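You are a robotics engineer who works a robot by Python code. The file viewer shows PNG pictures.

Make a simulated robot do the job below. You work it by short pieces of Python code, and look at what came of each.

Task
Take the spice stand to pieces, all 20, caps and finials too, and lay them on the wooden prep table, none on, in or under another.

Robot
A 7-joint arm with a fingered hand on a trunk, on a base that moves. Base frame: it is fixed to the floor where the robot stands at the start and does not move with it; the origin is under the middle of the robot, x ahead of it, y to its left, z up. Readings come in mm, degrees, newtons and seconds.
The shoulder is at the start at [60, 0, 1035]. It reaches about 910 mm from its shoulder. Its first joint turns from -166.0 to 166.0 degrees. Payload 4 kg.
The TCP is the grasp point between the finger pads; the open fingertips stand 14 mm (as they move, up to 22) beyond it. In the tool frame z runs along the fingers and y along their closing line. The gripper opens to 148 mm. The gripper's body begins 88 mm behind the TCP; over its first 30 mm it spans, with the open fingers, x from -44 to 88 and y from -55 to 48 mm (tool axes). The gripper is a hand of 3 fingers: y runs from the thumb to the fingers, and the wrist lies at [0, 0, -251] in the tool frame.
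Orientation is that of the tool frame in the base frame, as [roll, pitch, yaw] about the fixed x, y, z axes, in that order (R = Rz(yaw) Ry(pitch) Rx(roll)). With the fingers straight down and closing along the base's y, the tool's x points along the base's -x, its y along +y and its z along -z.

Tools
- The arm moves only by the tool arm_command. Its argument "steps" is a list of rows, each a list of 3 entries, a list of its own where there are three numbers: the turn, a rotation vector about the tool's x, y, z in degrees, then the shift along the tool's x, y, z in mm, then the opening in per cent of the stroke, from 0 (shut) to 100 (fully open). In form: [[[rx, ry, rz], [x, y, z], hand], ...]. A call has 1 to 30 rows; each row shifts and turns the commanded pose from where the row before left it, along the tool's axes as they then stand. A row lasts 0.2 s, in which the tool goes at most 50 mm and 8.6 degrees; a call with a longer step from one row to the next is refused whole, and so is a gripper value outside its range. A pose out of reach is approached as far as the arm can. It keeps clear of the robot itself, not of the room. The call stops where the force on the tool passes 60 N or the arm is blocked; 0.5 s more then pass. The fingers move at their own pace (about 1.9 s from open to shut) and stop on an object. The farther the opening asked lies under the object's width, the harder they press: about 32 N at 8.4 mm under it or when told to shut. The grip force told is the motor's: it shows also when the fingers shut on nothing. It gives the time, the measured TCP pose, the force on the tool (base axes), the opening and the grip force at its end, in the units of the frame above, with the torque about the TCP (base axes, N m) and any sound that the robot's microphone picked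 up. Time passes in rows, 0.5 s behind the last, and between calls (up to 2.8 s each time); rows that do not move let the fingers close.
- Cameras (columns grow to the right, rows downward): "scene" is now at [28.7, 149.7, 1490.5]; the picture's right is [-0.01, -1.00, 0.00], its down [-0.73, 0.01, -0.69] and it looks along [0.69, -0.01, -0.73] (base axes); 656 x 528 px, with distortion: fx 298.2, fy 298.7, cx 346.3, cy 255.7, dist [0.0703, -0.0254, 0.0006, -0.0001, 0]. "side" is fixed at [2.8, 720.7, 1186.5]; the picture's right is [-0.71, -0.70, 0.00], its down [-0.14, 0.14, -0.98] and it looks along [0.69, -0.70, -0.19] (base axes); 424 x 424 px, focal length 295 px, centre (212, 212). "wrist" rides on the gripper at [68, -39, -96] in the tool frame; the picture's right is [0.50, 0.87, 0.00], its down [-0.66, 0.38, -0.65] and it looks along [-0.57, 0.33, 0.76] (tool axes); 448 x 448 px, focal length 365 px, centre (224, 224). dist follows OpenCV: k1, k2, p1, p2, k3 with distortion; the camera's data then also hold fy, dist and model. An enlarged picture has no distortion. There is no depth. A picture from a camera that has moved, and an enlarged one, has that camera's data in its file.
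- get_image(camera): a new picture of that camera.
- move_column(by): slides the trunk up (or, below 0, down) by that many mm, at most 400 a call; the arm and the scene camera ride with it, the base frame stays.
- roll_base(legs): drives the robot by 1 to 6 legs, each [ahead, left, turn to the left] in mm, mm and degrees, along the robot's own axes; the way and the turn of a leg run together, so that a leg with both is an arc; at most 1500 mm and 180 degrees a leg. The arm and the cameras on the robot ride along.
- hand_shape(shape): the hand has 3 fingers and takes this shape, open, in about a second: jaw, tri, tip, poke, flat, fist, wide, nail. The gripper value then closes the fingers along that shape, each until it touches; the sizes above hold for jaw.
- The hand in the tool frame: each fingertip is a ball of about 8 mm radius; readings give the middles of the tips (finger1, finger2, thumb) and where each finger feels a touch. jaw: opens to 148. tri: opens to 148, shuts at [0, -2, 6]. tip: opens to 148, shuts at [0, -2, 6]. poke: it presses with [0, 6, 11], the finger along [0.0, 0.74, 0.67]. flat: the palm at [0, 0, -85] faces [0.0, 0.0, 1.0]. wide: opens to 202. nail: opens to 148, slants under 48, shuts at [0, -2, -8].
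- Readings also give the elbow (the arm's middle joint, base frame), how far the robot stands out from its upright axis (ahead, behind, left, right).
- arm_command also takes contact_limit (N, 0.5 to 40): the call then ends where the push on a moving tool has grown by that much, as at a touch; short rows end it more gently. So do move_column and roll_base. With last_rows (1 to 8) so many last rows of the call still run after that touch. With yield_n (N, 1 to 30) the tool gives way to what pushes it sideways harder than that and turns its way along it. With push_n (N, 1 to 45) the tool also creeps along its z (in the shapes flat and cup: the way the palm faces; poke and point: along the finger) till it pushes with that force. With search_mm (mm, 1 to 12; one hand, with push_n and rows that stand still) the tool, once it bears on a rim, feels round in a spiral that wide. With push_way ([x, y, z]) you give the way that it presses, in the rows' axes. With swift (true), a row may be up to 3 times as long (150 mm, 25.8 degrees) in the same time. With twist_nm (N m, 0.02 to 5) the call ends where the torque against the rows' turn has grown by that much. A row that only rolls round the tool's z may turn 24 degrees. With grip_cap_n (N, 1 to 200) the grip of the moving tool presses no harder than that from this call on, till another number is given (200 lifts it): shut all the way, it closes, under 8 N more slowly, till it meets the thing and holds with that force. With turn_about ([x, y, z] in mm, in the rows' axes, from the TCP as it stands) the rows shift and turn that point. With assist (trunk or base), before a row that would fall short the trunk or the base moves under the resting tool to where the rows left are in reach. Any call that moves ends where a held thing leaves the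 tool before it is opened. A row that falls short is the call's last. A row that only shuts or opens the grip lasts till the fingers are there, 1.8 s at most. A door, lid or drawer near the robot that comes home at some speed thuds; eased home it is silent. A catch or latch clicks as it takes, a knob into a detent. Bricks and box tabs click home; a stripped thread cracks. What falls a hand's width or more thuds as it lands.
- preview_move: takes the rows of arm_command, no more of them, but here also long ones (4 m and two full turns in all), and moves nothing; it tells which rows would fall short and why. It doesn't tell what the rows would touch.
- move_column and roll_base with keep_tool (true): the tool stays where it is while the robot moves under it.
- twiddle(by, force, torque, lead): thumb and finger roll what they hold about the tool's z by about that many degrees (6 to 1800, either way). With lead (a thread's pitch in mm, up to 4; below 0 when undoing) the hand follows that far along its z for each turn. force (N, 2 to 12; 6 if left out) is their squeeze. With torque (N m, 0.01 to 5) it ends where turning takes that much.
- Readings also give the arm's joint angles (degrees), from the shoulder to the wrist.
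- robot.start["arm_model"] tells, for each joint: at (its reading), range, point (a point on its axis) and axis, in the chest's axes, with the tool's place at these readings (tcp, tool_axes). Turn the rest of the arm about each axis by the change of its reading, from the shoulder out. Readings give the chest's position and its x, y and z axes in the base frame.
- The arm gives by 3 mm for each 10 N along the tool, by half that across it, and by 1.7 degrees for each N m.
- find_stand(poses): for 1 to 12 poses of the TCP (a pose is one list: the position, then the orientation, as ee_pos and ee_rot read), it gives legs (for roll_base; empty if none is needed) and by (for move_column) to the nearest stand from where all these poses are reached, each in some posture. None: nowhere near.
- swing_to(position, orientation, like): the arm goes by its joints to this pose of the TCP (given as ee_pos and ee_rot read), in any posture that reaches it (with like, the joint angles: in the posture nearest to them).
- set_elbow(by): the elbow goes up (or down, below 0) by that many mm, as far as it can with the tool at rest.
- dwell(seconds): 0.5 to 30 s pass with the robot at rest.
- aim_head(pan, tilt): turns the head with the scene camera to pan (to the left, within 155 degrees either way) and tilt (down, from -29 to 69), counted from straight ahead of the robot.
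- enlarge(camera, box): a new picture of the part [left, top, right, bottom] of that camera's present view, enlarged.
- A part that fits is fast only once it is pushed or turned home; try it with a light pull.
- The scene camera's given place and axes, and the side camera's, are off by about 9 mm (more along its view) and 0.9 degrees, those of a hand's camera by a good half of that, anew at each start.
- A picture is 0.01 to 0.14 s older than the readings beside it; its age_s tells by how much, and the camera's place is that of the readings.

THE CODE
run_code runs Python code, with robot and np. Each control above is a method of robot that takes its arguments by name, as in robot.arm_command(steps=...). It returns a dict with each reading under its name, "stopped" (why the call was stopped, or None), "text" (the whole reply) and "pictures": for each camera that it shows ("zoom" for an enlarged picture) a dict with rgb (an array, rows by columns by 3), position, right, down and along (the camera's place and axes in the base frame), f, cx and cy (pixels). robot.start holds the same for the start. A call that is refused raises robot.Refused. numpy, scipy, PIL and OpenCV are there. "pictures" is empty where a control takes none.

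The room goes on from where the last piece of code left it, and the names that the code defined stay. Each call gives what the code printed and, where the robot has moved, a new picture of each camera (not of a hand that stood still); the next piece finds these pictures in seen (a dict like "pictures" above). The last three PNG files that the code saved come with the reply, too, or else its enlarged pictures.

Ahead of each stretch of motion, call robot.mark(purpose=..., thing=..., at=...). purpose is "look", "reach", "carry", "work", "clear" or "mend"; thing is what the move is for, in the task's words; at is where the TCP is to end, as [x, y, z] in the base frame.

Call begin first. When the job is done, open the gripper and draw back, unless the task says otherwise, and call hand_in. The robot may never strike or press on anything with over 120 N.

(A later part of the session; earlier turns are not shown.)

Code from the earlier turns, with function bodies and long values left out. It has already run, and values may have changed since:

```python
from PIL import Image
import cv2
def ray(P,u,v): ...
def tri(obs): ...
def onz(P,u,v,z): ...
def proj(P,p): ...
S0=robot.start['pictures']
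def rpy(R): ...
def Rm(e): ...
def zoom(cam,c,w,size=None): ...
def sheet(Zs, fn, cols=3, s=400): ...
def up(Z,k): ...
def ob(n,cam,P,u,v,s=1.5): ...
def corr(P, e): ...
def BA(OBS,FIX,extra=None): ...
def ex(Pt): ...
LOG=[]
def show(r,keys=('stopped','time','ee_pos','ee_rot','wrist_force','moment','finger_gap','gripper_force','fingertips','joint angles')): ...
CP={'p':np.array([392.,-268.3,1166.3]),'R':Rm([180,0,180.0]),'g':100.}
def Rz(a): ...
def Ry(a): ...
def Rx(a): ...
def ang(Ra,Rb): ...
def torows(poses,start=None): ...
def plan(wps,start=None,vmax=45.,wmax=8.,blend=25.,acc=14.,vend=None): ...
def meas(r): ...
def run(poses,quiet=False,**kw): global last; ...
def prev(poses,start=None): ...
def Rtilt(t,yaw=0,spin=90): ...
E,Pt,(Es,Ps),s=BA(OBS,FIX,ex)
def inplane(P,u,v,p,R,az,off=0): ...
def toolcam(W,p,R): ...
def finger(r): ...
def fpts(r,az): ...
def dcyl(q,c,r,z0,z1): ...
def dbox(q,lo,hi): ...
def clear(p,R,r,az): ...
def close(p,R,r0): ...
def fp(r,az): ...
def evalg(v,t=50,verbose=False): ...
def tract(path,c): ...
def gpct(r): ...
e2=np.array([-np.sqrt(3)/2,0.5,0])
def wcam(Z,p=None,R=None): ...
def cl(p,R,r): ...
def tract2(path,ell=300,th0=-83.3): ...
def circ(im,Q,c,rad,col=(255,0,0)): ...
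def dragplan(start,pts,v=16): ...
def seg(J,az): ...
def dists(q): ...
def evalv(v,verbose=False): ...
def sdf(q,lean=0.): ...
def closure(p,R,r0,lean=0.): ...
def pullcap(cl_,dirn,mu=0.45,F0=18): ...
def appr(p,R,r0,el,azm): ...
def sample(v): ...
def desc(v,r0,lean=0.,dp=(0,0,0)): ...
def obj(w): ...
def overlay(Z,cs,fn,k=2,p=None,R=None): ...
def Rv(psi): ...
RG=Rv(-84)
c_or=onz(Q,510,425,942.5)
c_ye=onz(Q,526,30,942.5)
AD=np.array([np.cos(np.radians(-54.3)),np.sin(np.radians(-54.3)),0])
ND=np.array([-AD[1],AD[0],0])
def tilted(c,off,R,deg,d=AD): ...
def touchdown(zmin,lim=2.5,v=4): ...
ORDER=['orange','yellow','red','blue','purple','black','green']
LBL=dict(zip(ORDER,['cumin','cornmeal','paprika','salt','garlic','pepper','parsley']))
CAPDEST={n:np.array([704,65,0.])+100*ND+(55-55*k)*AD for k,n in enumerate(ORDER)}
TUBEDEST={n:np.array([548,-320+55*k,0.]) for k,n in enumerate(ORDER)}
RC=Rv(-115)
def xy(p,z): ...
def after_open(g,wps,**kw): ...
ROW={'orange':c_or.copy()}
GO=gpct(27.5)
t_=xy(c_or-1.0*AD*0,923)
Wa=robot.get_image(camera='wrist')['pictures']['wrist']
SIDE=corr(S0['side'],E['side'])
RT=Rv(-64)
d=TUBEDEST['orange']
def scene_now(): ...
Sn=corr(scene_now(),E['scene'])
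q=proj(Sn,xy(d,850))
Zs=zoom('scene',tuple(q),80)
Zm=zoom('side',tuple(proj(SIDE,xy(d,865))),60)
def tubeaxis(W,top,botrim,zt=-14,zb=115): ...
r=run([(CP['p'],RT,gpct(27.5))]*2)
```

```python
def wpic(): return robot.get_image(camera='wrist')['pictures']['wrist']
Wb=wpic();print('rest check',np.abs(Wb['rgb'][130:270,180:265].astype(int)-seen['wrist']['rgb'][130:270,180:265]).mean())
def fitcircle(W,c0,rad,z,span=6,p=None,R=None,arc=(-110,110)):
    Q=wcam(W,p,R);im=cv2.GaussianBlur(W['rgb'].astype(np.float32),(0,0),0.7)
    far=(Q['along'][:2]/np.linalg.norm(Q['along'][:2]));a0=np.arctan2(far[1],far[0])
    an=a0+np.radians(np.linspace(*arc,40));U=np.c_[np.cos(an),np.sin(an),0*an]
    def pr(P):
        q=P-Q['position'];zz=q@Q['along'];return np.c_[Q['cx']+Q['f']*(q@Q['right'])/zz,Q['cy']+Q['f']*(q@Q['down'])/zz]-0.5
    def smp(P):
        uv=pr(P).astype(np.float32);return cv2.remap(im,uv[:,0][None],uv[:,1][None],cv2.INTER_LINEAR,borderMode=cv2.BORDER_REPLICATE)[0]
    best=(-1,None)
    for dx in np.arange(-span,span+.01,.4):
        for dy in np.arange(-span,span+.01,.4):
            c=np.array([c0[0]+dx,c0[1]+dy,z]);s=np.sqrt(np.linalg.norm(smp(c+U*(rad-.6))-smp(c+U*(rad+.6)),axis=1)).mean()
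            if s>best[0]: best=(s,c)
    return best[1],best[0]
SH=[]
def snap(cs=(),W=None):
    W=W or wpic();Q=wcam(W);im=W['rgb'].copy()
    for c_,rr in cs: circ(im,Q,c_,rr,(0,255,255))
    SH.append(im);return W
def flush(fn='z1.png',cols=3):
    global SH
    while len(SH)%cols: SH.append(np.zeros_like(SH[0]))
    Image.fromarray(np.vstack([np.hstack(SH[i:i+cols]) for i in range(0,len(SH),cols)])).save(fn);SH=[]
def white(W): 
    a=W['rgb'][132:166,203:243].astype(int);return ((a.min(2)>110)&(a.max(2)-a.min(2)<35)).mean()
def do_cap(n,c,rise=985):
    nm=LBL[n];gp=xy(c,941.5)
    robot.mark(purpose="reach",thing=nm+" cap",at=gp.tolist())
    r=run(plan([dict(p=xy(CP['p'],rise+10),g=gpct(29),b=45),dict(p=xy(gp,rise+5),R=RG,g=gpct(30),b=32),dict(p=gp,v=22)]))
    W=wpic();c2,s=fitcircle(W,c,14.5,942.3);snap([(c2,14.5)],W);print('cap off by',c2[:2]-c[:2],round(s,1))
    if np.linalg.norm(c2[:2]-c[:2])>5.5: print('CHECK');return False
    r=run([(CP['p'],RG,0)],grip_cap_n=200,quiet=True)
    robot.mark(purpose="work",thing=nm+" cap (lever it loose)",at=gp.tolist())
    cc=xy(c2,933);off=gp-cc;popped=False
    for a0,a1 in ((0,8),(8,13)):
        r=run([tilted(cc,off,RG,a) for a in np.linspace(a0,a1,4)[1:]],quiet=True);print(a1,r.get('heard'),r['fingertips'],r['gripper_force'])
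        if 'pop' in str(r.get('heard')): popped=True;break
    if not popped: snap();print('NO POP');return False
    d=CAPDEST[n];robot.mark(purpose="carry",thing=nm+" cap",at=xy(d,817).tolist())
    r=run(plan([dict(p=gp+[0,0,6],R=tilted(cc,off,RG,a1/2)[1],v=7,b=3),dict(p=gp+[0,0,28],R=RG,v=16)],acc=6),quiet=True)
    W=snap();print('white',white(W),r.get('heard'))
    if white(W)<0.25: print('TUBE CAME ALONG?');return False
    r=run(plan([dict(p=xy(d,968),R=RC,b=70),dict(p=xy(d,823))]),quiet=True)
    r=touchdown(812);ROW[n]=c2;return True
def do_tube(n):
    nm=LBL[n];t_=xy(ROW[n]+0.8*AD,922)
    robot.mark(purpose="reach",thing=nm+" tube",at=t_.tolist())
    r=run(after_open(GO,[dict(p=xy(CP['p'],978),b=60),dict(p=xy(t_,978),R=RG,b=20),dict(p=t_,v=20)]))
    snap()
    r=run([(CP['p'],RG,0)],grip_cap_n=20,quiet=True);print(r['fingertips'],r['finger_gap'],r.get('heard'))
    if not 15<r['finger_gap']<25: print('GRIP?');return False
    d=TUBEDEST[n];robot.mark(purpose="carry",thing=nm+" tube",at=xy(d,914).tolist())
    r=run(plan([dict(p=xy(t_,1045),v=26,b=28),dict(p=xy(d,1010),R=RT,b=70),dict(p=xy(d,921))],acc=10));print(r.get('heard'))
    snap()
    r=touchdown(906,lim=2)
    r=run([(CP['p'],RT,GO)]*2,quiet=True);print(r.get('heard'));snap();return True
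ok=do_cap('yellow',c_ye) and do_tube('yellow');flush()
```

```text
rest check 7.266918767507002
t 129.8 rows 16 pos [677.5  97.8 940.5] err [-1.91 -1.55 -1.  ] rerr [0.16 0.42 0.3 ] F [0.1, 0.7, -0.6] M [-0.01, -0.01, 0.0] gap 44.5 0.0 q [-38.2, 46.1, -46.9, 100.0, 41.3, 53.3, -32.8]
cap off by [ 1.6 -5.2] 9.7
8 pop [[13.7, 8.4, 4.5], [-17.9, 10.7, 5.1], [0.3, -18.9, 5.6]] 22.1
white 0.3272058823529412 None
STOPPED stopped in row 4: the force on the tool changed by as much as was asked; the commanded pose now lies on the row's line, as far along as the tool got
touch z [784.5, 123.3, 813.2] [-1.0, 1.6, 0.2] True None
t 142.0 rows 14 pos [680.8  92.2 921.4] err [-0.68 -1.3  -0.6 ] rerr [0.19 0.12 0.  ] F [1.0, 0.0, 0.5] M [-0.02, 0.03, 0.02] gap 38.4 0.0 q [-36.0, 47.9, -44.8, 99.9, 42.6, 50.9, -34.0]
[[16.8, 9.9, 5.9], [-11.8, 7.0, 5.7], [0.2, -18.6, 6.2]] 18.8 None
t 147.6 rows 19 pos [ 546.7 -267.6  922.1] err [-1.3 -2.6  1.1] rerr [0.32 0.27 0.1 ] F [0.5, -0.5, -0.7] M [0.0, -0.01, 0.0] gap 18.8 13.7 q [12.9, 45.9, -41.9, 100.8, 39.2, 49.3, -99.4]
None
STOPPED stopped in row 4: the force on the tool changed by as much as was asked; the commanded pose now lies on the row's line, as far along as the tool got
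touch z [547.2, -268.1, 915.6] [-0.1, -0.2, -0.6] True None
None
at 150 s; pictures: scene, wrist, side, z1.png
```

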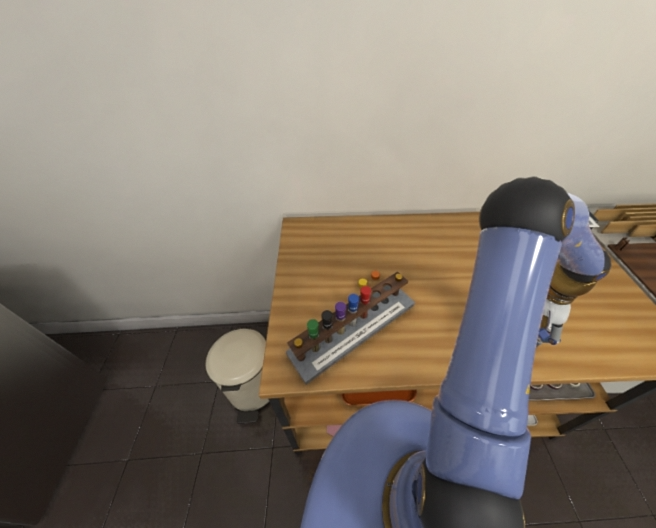

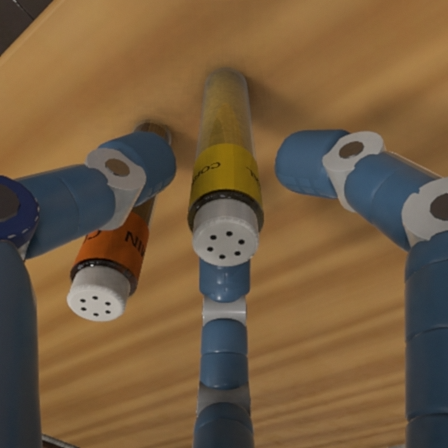

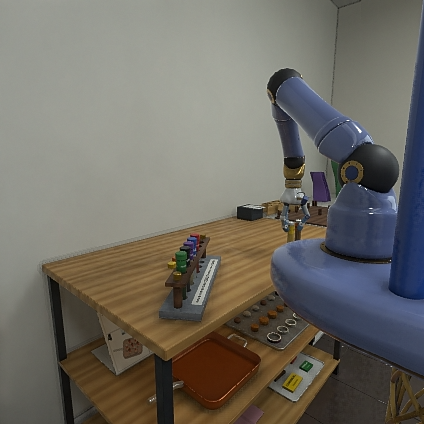

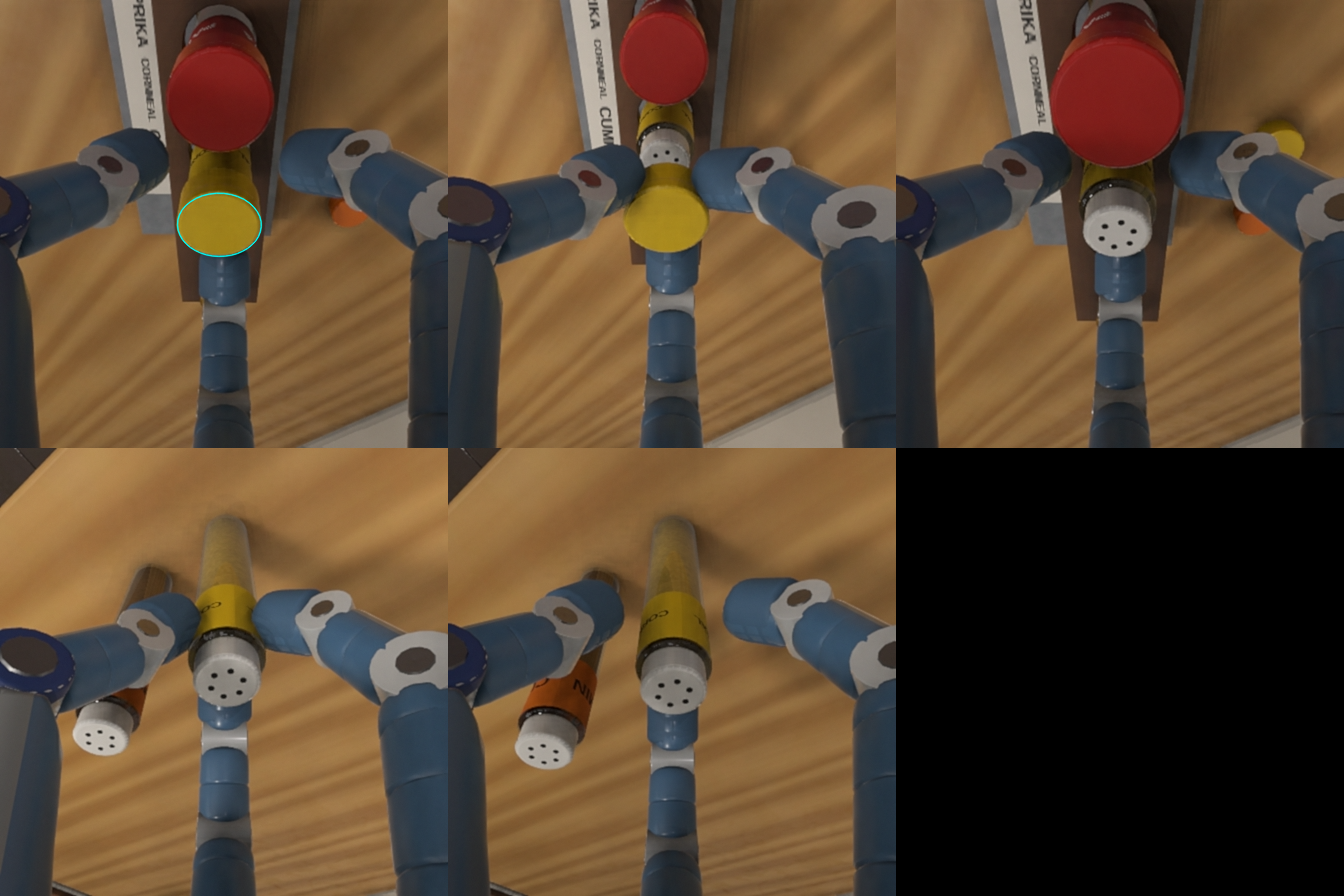

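```python
def do_cap(n,c,rise=985):
    nm=LBL[n];gp=xy(c,943.5)
    robot.mark(purpose="reach",thing=nm+" cap",at=gp.tolist())
    r=run(plan([dict(p=xy(CP['p'],rise+10),g=gpct(29),b=45),dict(p=xy(gp,rise+5),R=RG,g=gpct(30),b=32),dict(p=gp,v=22)]))
    W=wpic();c2,s=fitcircle(W,c,14.5,944.3);snap([(c2,14.5)],W);print('cap off by',c2[:2]-c[:2],round(s,1))
    if np.linalg.norm(c2[:2]-c[:2])>6: print('CHECK');return False
    r=run([(CP['p'],RG,0)],grip_cap_n=200,quiet=True)
    c3=CP['p']+RG@(np.sum(r['fingertips'],0)*[2/3,2/3,0]);print('by tips',c3[:2]-c[:2]);c2=(c2+c3)/2
    robot.mark(purpose="work",thing=nm+" cap (lever it loose)",at=gp.tolist())
    cc=xy(c2,934);off=gp-cc;popped=False
    for a0,a1 in ((0,8),(8,13)):
        r=run([tilted(cc,off,RG,a) for a in np.linspace(a0,a1,4)[1:]],quiet=True);print(a1,r.get('heard'),r['fingertips'],r['gripper_force'])
        if 'pop' in str(r.get('heard')): popped=True;break
    if not popped: snap();print('NO POP');return False
    d=CAPDEST[n];robot.mark(purpose="carry",thing=nm+" cap",at=xy(d,817).tolist())
    r=run(plan([dict(p=gp+[0,0,6],R=tilted(cc,off,RG,a1/2)[1],v=7,b=3),dict(p=gp+[0,0,28],R=RG,v=16)],acc=6),quiet=True)
    W=snap();print('white',white(W),r.get('heard'))
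    ROW[n]=c2
    if white(W)<0.15: print('TUBE CAME ALONG?');return False
    r=run(plan([dict(p=xy(d,968),R=RC,b=70),dict(p=xy(d,823))]),quiet=True)
    r=touchdown(811);return True
def do_tube(n):
    nm=LBL[n];t_=xy(ROW[n],923)
    robot.mark(purpose="reach",thing=nm+" tube",at=t_.tolist())
    r=run(after_open(GO,[dict(p=xy(CP['p'],978),b=60),dict(p=xy(t_,978),R=RG,b=20),dict(p=t_,v=20)]));print(r.get('heard'))
    snap()
    r=run([(CP['p'],RG,0)],grip_cap_n=20,quiet=True);print(r['fingertips'],r['finger_gap'],r.get('heard'))
    if not 15<r['finger_gap']<25: print('GRIP?');return False
    d=TUBEDEST[n];robot.mark(purpose="carry",thing=nm+" tube",at=xy(d,914).tolist())
    r=run(plan([dict(p=xy(t_,1045),v=26,b=28),dict(p=xy(d,1010),R=RT,b=70),dict(p=xy(d,922))],acc=10));print(r.get('heard'))
    snap()
    r=touchdown(906,lim=2.5)
    r=run([(CP['p'],RT,GO)]*2,quiet=True);print(r.get('heard'));snap();return True
def nom(n): return c_or-42.55*ORDER.index(n)*AD+1.2*AD-0.8*ND
ok=do_cap('red',nom('red')) and do_tube('red');SH.append(np.zeros_like(SH[0]));flush('z1.png')
if ok: ok=do_cap('blue',nom('blue')) and do_tube('blue');flush('z2.png')
```

```text
t 153.9 rows 16 pos [653.3 130.7 945.9] err [-1.03 -1.96  2.4 ] rerr [0.07 0.31 0.2 ] F [0.5, 0.3, -0.4] M [-0.03, 0.01, -0.03] gap 44.0 0.0 q [-44.1, 42.7, -47.3, 105.0, 40.0, 50.9, -28.7]
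cap off by [-2.4  0.8] 7.0
by tips [0.12 2.09]
8 pop [[16.9, 10.1, 4.4], [-14.9, 9.0, 5.8], [0.3, -19.5, 5.0]] 23.1
white 0.18823529411764706 None
STOPPED stopped in row 4: the force on the tool changed by as much as was asked; the commanded pose now lies on the row's line, as far along as the tool got
touch z [752.1, 166.1, 815.5] [-0.1, 0.8, 0.4] True None
t 166.1 rows 14 pos [651.9 130.2 921.5] err [-1.29 -3.9  -1.5 ] rerr [0.27 0.33 0.2 ] F [-0.2, -0.1, -0.2] M [0.03, 0.02, -0.02] gap 39.0 0.2 q [-42.9, 45.2, -45.5, 105.5, 42.7, 48.5, -30.6]
None
[[14.8, 9.2, 5.0], [-16.5, 9.8, 5.8], [0.5, -17.7, 5.1]] 21.7 None
t 171.4 rows 18 pos [ 548.6 -211.5  920.6] err [ 0.6 -1.5 -1.4] rerr [0.27 0.36 0.  ] F [-0.3, -0.3, 0.1] M [-0.02, -0.02, 0.03] gap 20.6 14.8 q [5.4, 41.8, -41.9, 109.2, 39.1, 44.7, -95.4]
None
STOPPED stopped in row 3: the force on the tool changed by as much as was asked; the commanded pose now lies on the row's line, as far along as the tool got
touch z [549.1, -211.4, 915.1] [-0.3, -0.2, 0.1] True None
None
t 177.4 rows 15 pos [630.3 164.9 946.9] err [ 0.8  -2.31  3.4 ] rerr [0.36 0.44 0.1 ] F [-0.3, 0.3, -0.3] M [0.01, -0.03, -0.01] gap 43.9 0.1 q [-49.7, 40.2, -46.9, 108.7, 39.3, 49.1, -24.1]
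cap off by [-4.8  2. ] 7.3
by tips [-1.29  0.13]
8 pop [[16.5, 9.7, 5.0], [-15.2, 10.1, 6.4], [0.3, -20.0, 5.8]] 32.6
white 0.17205882352941176 None
STOPPED stopped in row 4: the force on the tool changed by as much as was asked; the commanded pose now lies on the row's line, as far along as the tool got
touch z [720.4, 211.9, 817.3] [-0.1, 0.7, 0.9] True None
t 189.6 rows 14 pos [625.6 164.6 921.1] err [-0.86 -3.68 -1.9 ] rerr [-0.04  0.4   0.3 ] F [-0.5, 0.2, 0.8] M [-0.03, 0.01, 0.01] gap 40.8 0.0 q [-48.4, 42.3, -44.3, 109.9, 41.3, 45.5, -25.6]
None
[[14.9, 8.7, 4.8], [-14.8, 8.7, 5.0], [0.1, -16.7, 5.1]] 22.9 None
t 195.0 rows 18 pos [ 548.3 -155.7  920.6] err [ 0.3 -0.7 -1.4] rerr [0.09 0.27 0.  ] F [-0.2, 0.6, -0.3] M [0.02, -0.02, 0.02] gap 22.9 19.8 q [-2.1, 37.7, -41.9, 116.7, 38.8, 40.5, -90.9]
None
STOPPED stopped in row 4: the force on the tool changed by as much as was asked; the commanded pose now lies on the row's line, as far along as the tool got
touch z [546.7, -158.4, 914.6] [-0.1, -0.2, 0.4] True None
None
at 198 s; pictures: scene, wrist, side, z1.png, z2.png
```

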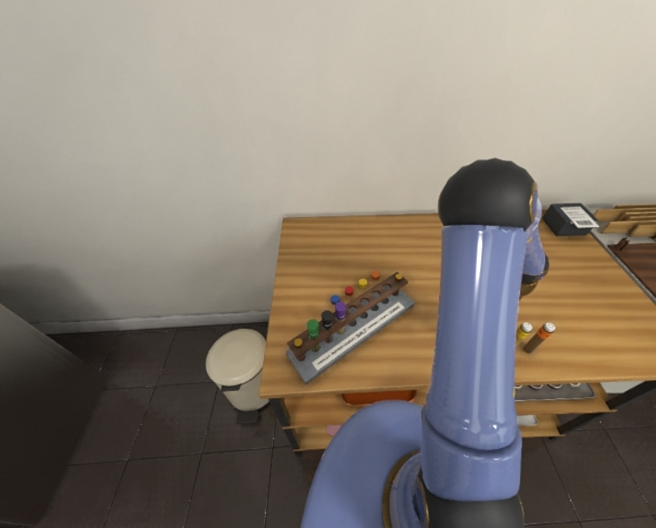

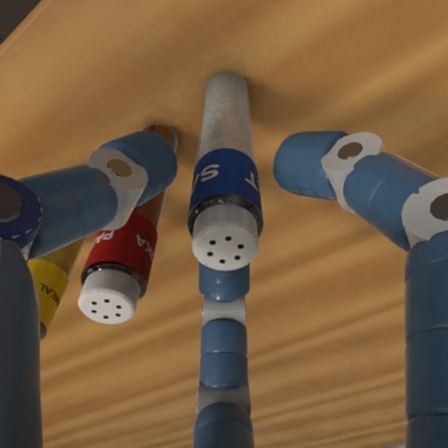

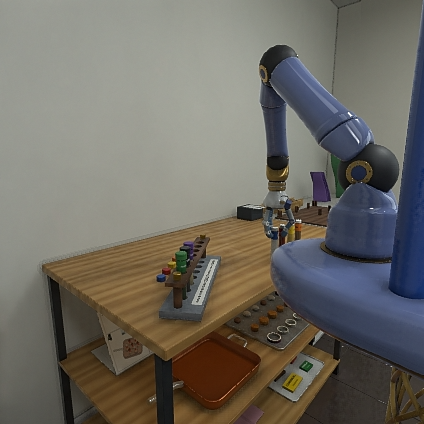

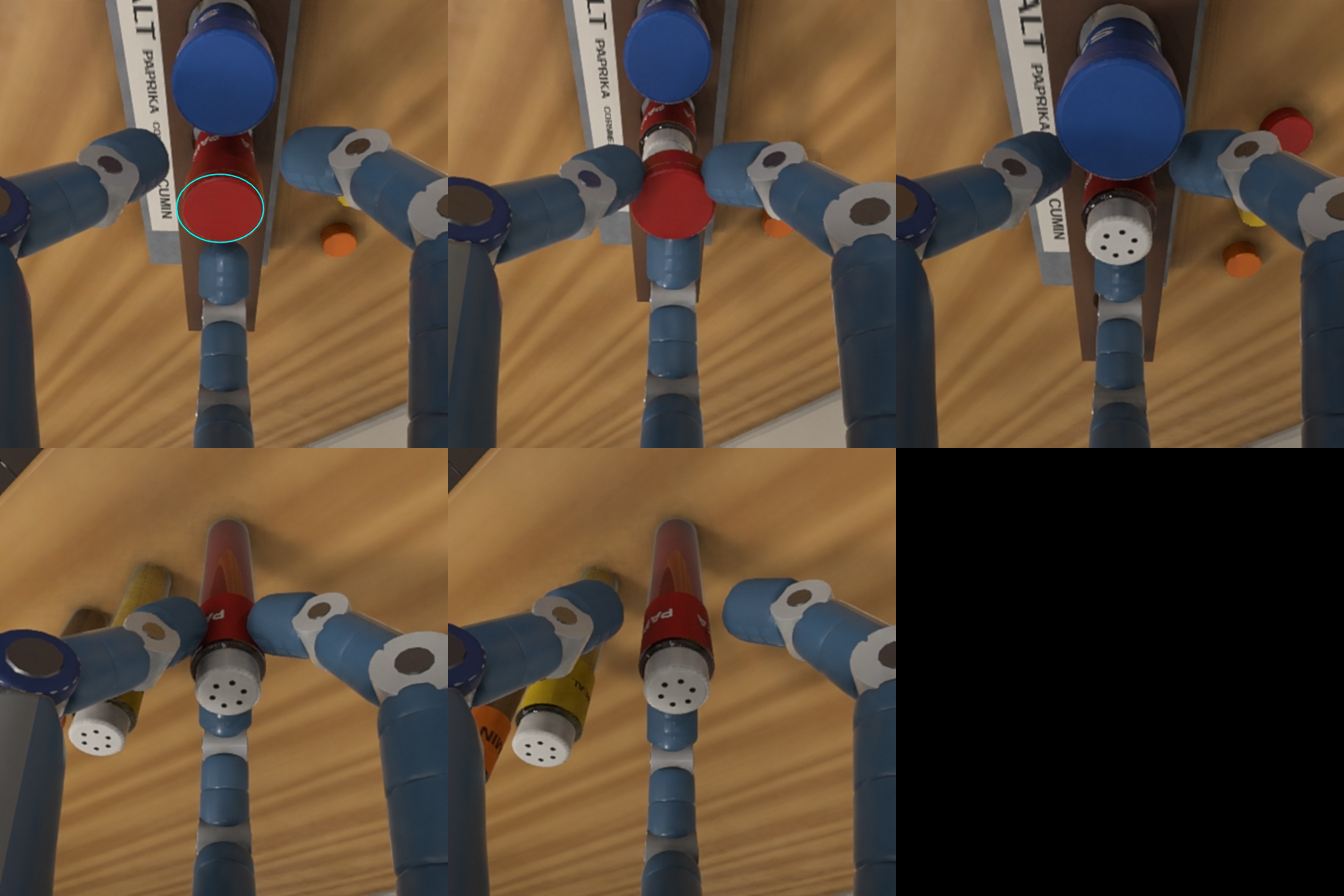

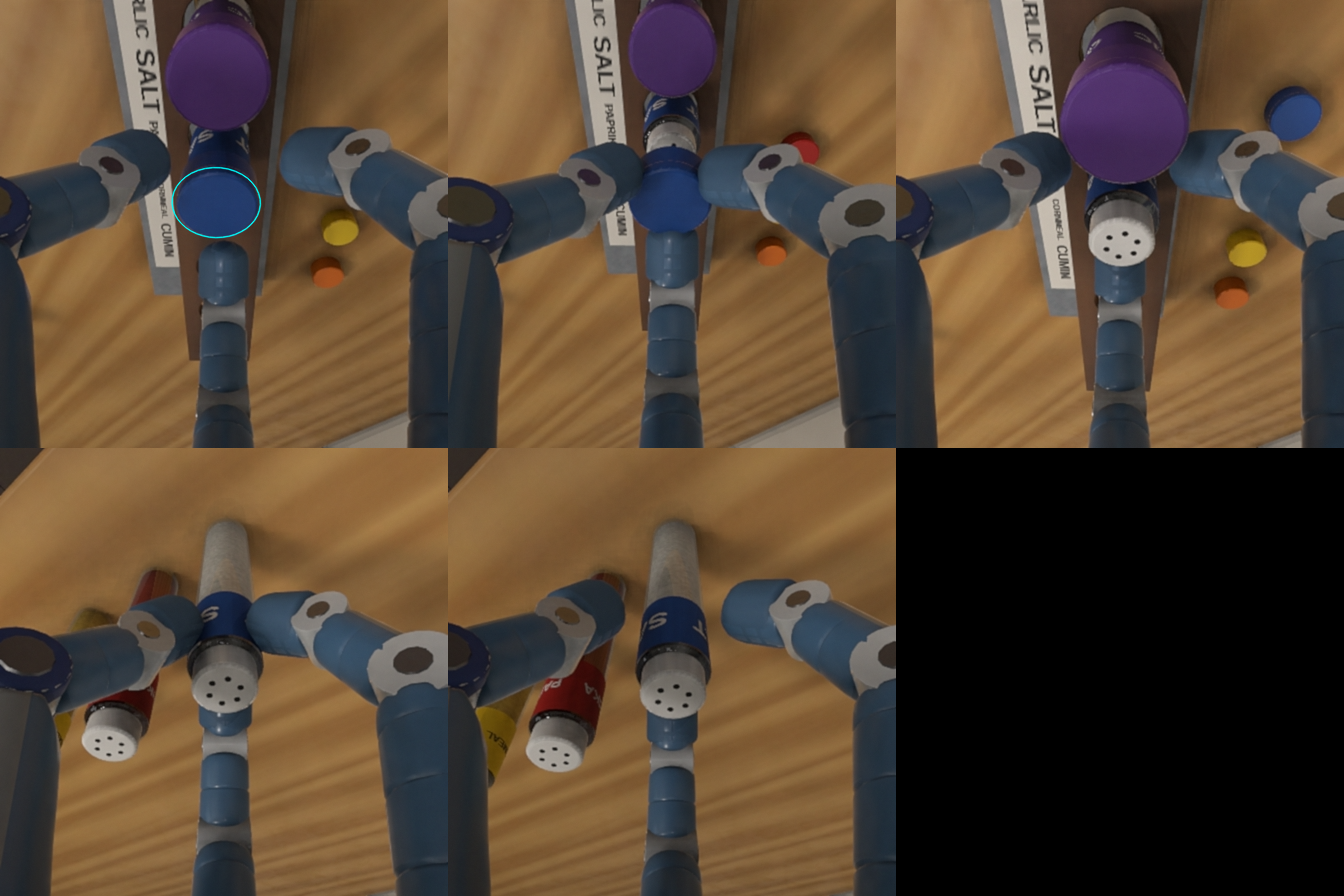

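```python
def do_cap(n,c,rise=985):
    nm=LBL[n];gp=xy(c,941.5)
    robot.mark(purpose="reach",thing=nm+" cap",at=gp.tolist())
    r=run(plan([dict(p=xy(CP['p'],rise+10),g=gpct(29),b=45),dict(p=xy(gp,rise+5),R=RG,g=gpct(30),b=32),dict(p=gp,v=22)]))
    dz=r['ee_pos'][2]-gp[2]
    W=wpic();c2,s=fitcircle(W,c,14.5,943.5-0.7*dz);snap([(c2,14.5)],W);print('cap off by',c2[:2]-c[:2],round(s,1))
    if np.linalg.norm(c2[:2]-c[:2])>6.5 or dz>4.5: print('CHECK');return False
    r=run([(CP['p'],RG,0)],grip_cap_n=200,quiet=True)
    c3=CP['p']+RG@(np.sum(r['fingertips'],0)*[2/3,2/3,0]);print('by tips',c3[:2]-c[:2]);c2=(c2+2*c3)/3
    robot.mark(purpose="work",thing=nm+" cap (lever it loose)",at=gp.tolist())
    cc=xy(c2,934);off=gp-cc;popped=False
    for a0,a1 in ((0,8),(8,13)):
        r=run([tilted(cc,off,RG,a) for a in np.linspace(a0,a1,4)[1:]],quiet=True);print(a1,r.get('heard'),r['fingertips'],r['gripper_force'])
        if 'pop' in str(r.get('heard')): popped=True;break
    if not popped: snap();print('NO POP');return False
    d=CAPDEST[n];robot.mark(purpose="carry",thing=nm+" cap",at=xy(d,817).tolist())
    r=run(plan([dict(p=gp+[0,0,6],R=tilted(cc,off,RG,a1/2)[1],v=7,b=3),dict(p=gp+[0,0,29],R=RG,v=16)],acc=6),quiet=True)
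    W=snap();print('white',white(W),r.get('heard'))
    ROW[n]=c2
    if white(W)<0.12: print('TUBE CAME ALONG?');return False
    r=run(plan([dict(p=xy(d,968),R=RC,b=70),dict(p=xy(d,823))]),quiet=True)
    r=touchdown(810);return True
def nom(n): return c_or-42.55*ORDER.index(n)*AD+0.3*AD-1.3*ND
ok=do_cap('purple',nom('purple')) and do_tube('purple');SH.append(np.zeros_like(SH[0]));flush('z1.png')
if ok: ok=do_cap('black',nom('black')) and do_tube('black');flush('z2.png')
```

```text
t 201.0 rows 15 pos [602.  200.5 944.3] err [-1.74 -1.7   2.8 ] rerr [ 0.35  0.54 -0.2 ] F [0.0, 0.5, 0.3] M [-0.02, -0.02, 0.0] gap 42.4 0.1 q [-56.4, 38.4, -47.1, 112.5, 39.1, 46.9, -18.9]
cap off by [-0.8 -1.2] 6.4
by tips [1.45 0.89]
8 pop [[17.5, 10.3, 4.7], [-14.9, 8.6, 5.6], [0.2, -18.1, 5.0]] 22.8
white 0.2933823529411765 None
STOPPED stopped in row 4: the force on the tool changed by as much as was asked; the commanded pose now lies on the row's line, as far along as the tool got
touch z [687.4, 253.8, 813.9] [-0.3, -0.4, 0.1] True None
t 213.7 rows 14 pos [603.9 201.  923.1] err [-0.54 -1.4   0.1 ] rerr [ 0.25  0.53 -0.1 ] F [0.4, -0.2, 0.5] M [0.0, -0.01, -0.01] gap 38.7 0.1 q [-53.0, 40.1, -42.6, 112.2, 39.7, 43.8, -19.3]
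None
[[14.5, 7.6, 6.1], [-16.7, 10.9, 6.5], [0.4, -15.9, 6.4]] 17.7 None
t 218.9 rows 17 pos [ 547.4 -101.4  920.8] err [-0.6 -1.4 -1.2] rerr [0.32 0.49 0.  ] F [-0.2, -0.5, -0.9] M [0.0, -0.02, -0.01] gap 17.3 14.4 q [-10.1, 34.6, -41.8, 122.1, 38.3, 37.8, -84.5]
None
STOPPED stopped in row 3: the force on the tool changed by as much as was asked; the commanded pose now lies on the row's line, as far along as the tool got
touch z [547.8, -102.9, 916.7] [-0.2, 0.5, 1.6] True None
None
t 225.1 rows 14 pos [578.3 233.3 942.5] err [-0.61 -3.46  1.  ] rerr [ 0.01 -0.1   0.1 ] F [0.0, 0.5, -0.3] M [0.01, 0.01, 0.02] gap 43.5 0.0 q [-61.7, 36.7, -46.1, 114.9, 38.1, 44.5, -13.5]
cap off by [-2.8  2. ] 6.2
by tips [ 3.39 -0.38]
8 None [[17.2, 9.9, 4.9], [-16.0, 9.8, 5.1], [-0.1, -15.7, 4.8]] 32.5
13 None [[17.7, 10.1, 5.7], [-15.7, 10.9, 3.7], [-0.1, -15.7, 4.8]] 32.4
NO POP
at 229 s; pictures: scene, wrist, side, z1.png, z2.png
```

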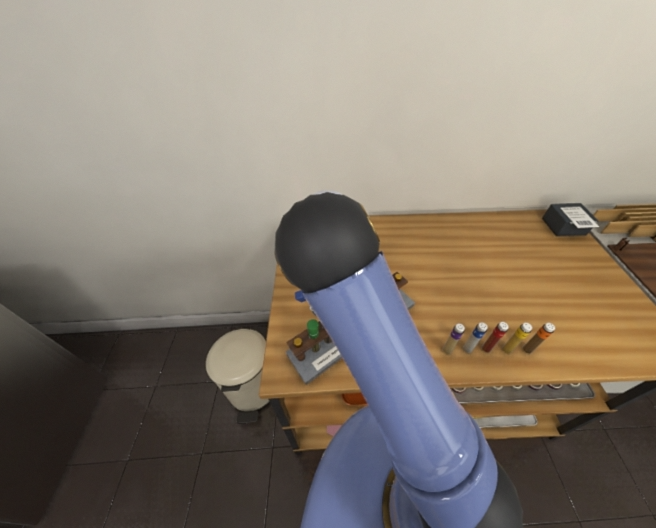

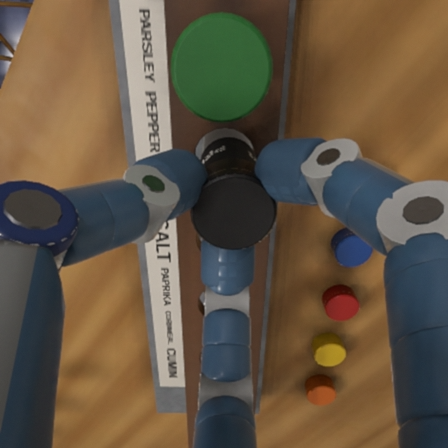

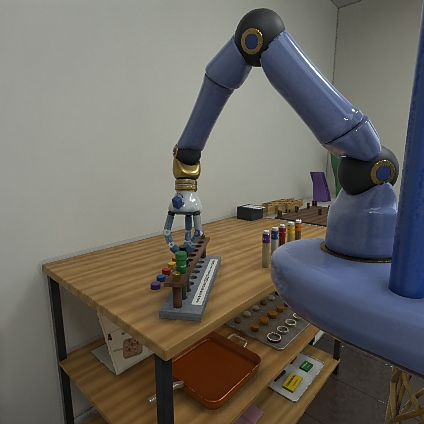

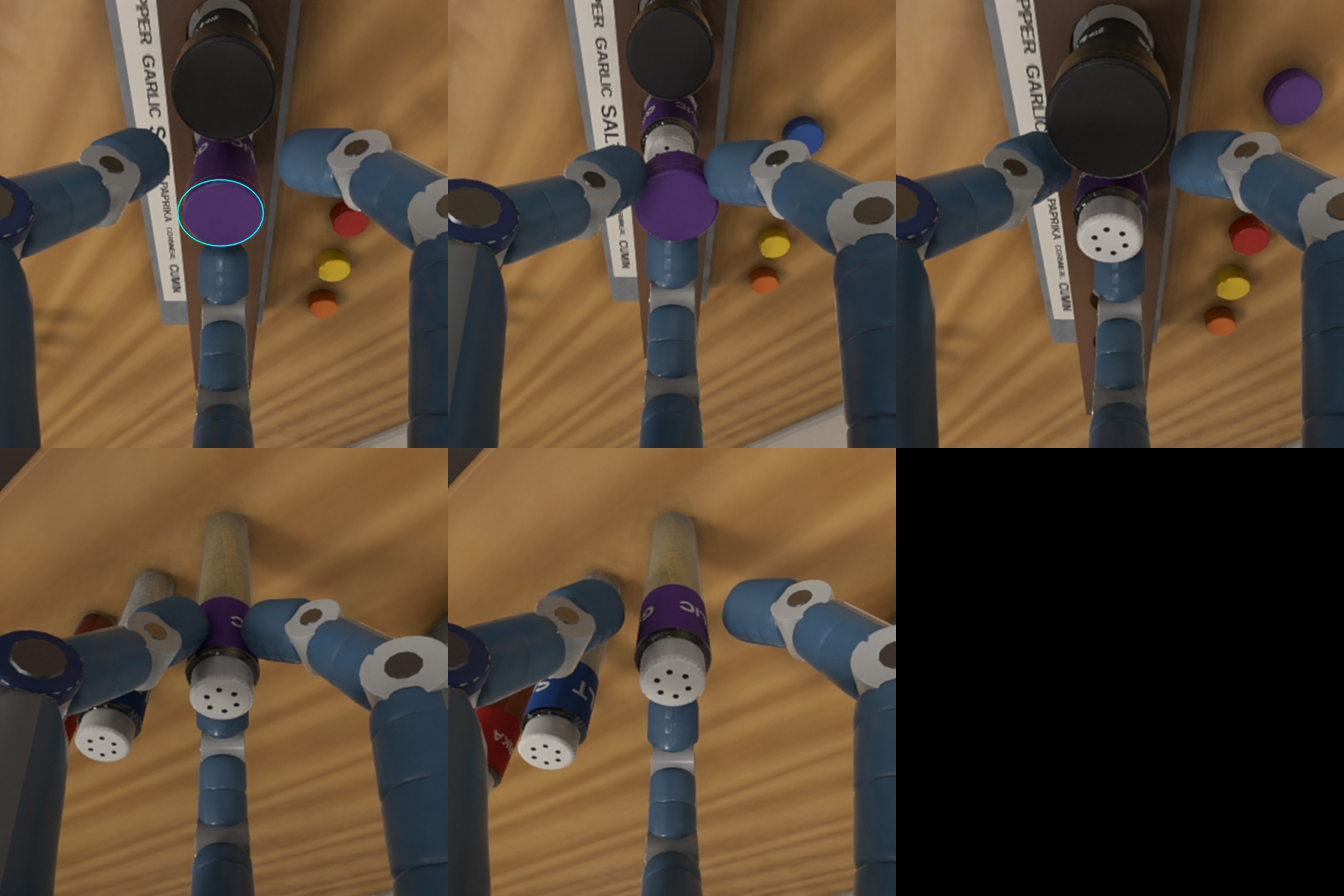

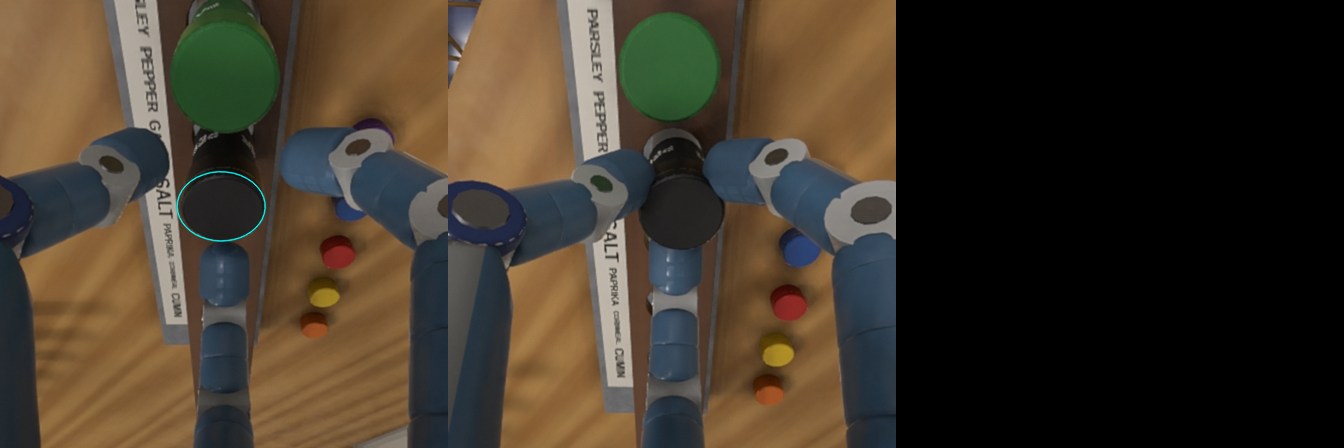

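```python
for cp,r in LOG[-4:]: print(r['time'],r.get('heard'),r['wrist_force'],r['moment'],r['ee_pos'],r['gripper_force'],r.get('touch'))
Zw=zoom('wrist',(230,190),160);Image.fromarray(Zw['rgb']).resize((896,896),Image.LANCZOS).save('z2.png')
Zm=zoom('side',tuple(proj(SIDE,xy(CP['p'],915))),50);Image.fromarray(Zm['rgb']).resize((848,848),Image.LANCZOS).save('z1.png')
```

```text
225.1 None [0.0, 0.5, -0.3] [0.01, 0.01, 0.02] [578.3, 233.3, 942.5] 0.0 None
226.4 None [-0.9, -0.9, 0.1] [0.01, 0.04, -0.01] [578.1, 233.2, 942.4] 31.5 [[12.4, 8.7, 4.4], [-13.3, 8.2, 3.4], [0.2, -11.4, 5.2]]
227.5 None [0.2, -2.9, 0.4] [-0.26, -0.11, 0.01] [580.4, 232.4, 943.9] 32.5 [[13.1, 8.3, 3.9], [-12.7, 8.1, 3.9], [0.4, -10.8, 4.0]]
228.6 None [1.0, -2.5, 0.3] [-0.36, -0.21, 0.0] [580.4, 232.1, 943.6] 32.4 [[14.0, 8.7, 4.0], [-12.4, 7.8, 3.6], [-0.2, -10.7, 3.6]]
at 229 s; pictures: z2.png, z1.png
```

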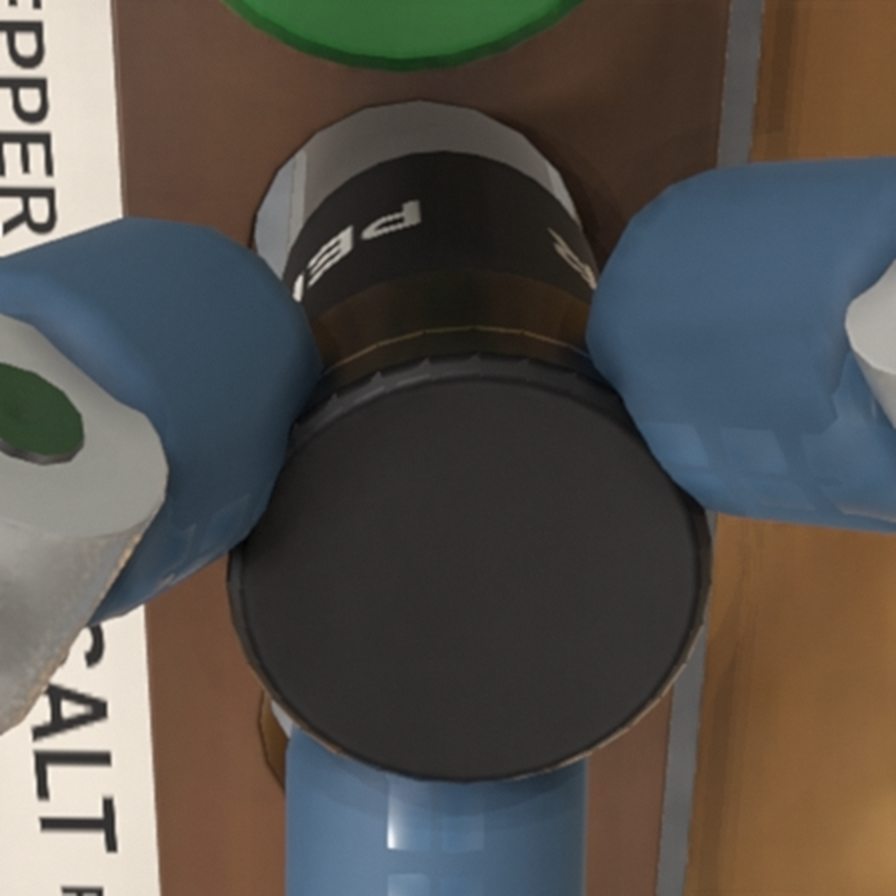

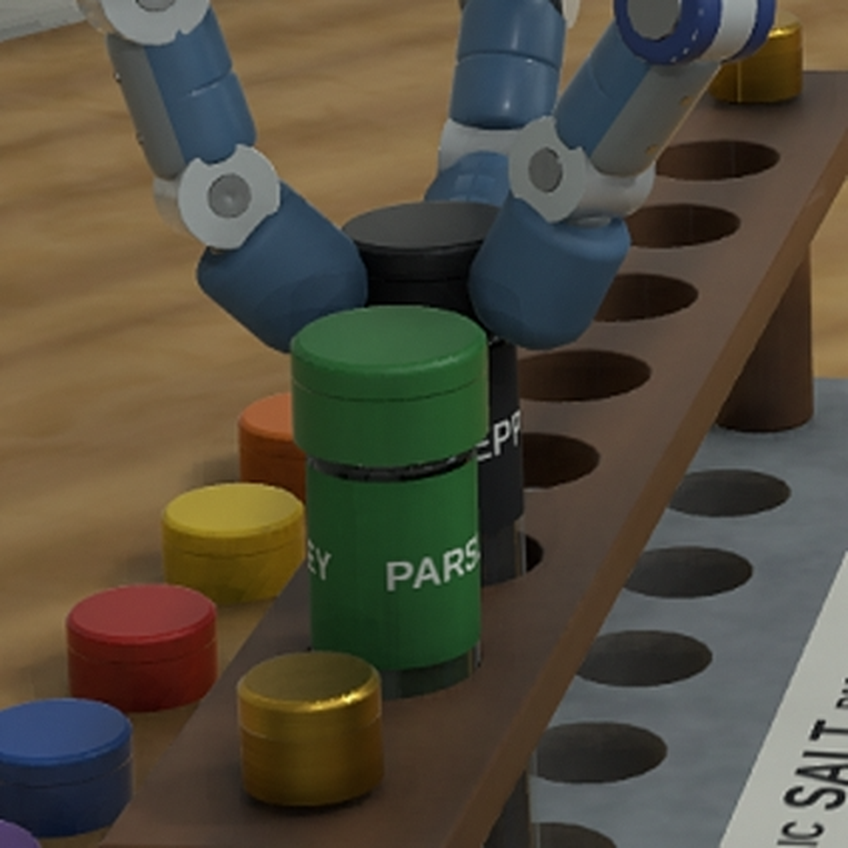

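```python
n='black';c=nom(n);gp=xy(c,941.5);c2=xy(c,0)+np.array([1.3,0.4,0]);cc=xy(c2,934);off_=gp-cc
r=run([(lambda t_:(t_[0]-[0,0,(a-13)*0.3],t_[1],0))(tilted(cc,off_,RG,a)) for a in (15,17,19)]);print(r.get('heard'),r['fingertips'])
```

```text
t 229.7 rows 3 pos [579.7 231.8 942.1] err [-0.65 -2.96  2.67] rerr [-0.51 -0.22  0.35] F [2.0, -3.8, 0.0] M [-0.39, -0.27, 0.03] gap 24.3 31.7 q [-43.2, 38.4, -36.5, 109.6, 47.1, 57.7, -27.9]
None [[17.9, 10.2, 5.0], [-16.7, 8.5, 1.9], [-0.1, -15.7, 4.8]]
at 230 s; pictures: scene, wrist, side
```

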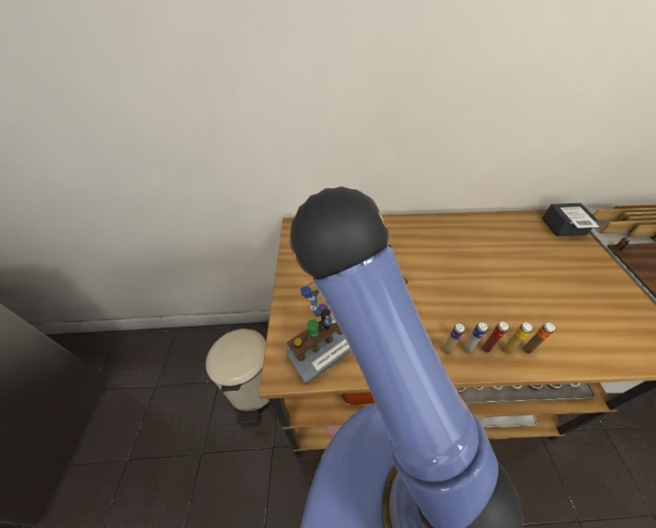

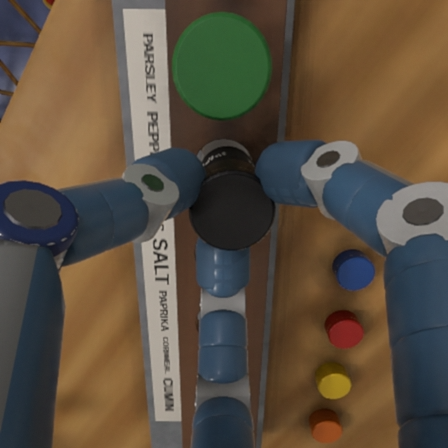

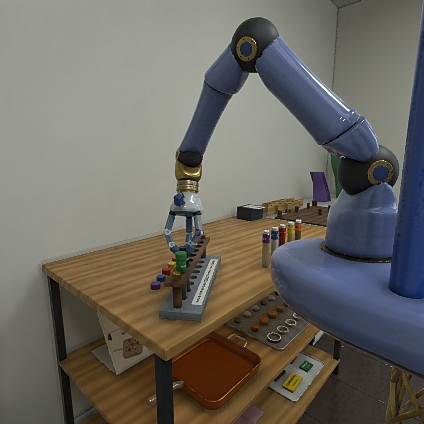

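```python
for i,(cp,r) in enumerate(LOG):
    if r.get('heard'):
        print(r['time'],r['heard'],r['wrist_force'],r['moment'],r['ee_pos'],r['gripper_force'],'| before',LOG[i-1][1]['wrist_force'],LOG[i-1][1]['moment'],LOG[i-1][1]['gripper_force'],LOG[i-1][1]['ee_pos'])
Zw=zoom('wrist',(230,190),160);Image.fromarray(Zw['rgb']).resize((896,896),Image.LANCZOS).save('z2.png')
Zm=zoom('side',tuple(proj(SIDE,xy(CP['p'],880))),70);Image.fromarray(Zm['rgb']).resize((848,848),Image.LANCZOS).save('z1.png')
Zs=zoom('scene',(325,325),80);Image.fromarray(cv2.resize(Zs['rgb'],None,fx=2,fy=2,interpolation=cv2.INTER_CUBIC)).save('z3.png')
```

```text
29.0 pop, pop [7.1, -0.3, 4.8] [-0.14, -0.32, 0.01] [1003.0, 156.9, 878.2] 4.9 | before [-1.8, -0.8, 3.7] [-0.26, 0.14, -0.03] 31.5 [1036.5, 143.9, 876.8]
106.7 pop [-0.2, 0.0, 1.2] [0.03, 0.0, -0.01] [702.5, 61.8, 939.3] 32.0 | before [-0.7, -1.0, -0.6] [-0.07, -0.02, 0.01] 31.5 [701.9, 63.1, 939.0]
132.2 pop [0.2, 0.5, 0.6] [0.0, -0.01, -0.01] [678.1, 98.0, 942.5] 22.1 | before [-0.5, -0.4, 0.1] [-0.02, -0.01, -0.01] 10.4 [676.9, 97.0, 941.5]
156.5 pop [0.2, 0.0, 0.6] [0.0, -0.01, -0.03] [653.1, 129.0, 944.0] 23.1 | before [-0.3, -0.2, -0.2] [0.0, -0.01, -0.01] 22.3 [652.8, 129.6, 944.6]
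179.9 pop [0.7, -0.5, 3.3] [-0.04, 0.01, -0.02] [629.2, 164.5, 946.3] 32.6 | before [0.1, 0.2, 0.5] [-0.04, 0.02, 0.04] 22.4 [630.5, 164.8, 947.1]
203.8 pop [-0.7, -0.2, 1.0] [0.01, -0.03, -0.01] [604.5, 201.1, 944.4] 22.8 | before [0.0, -0.3, 0.1] [0.01, 0.03, 0.01] 23.3 [601.8, 200.5, 944.3]
at 230 s; pictures: z2.png, z1.png, z3.png
```

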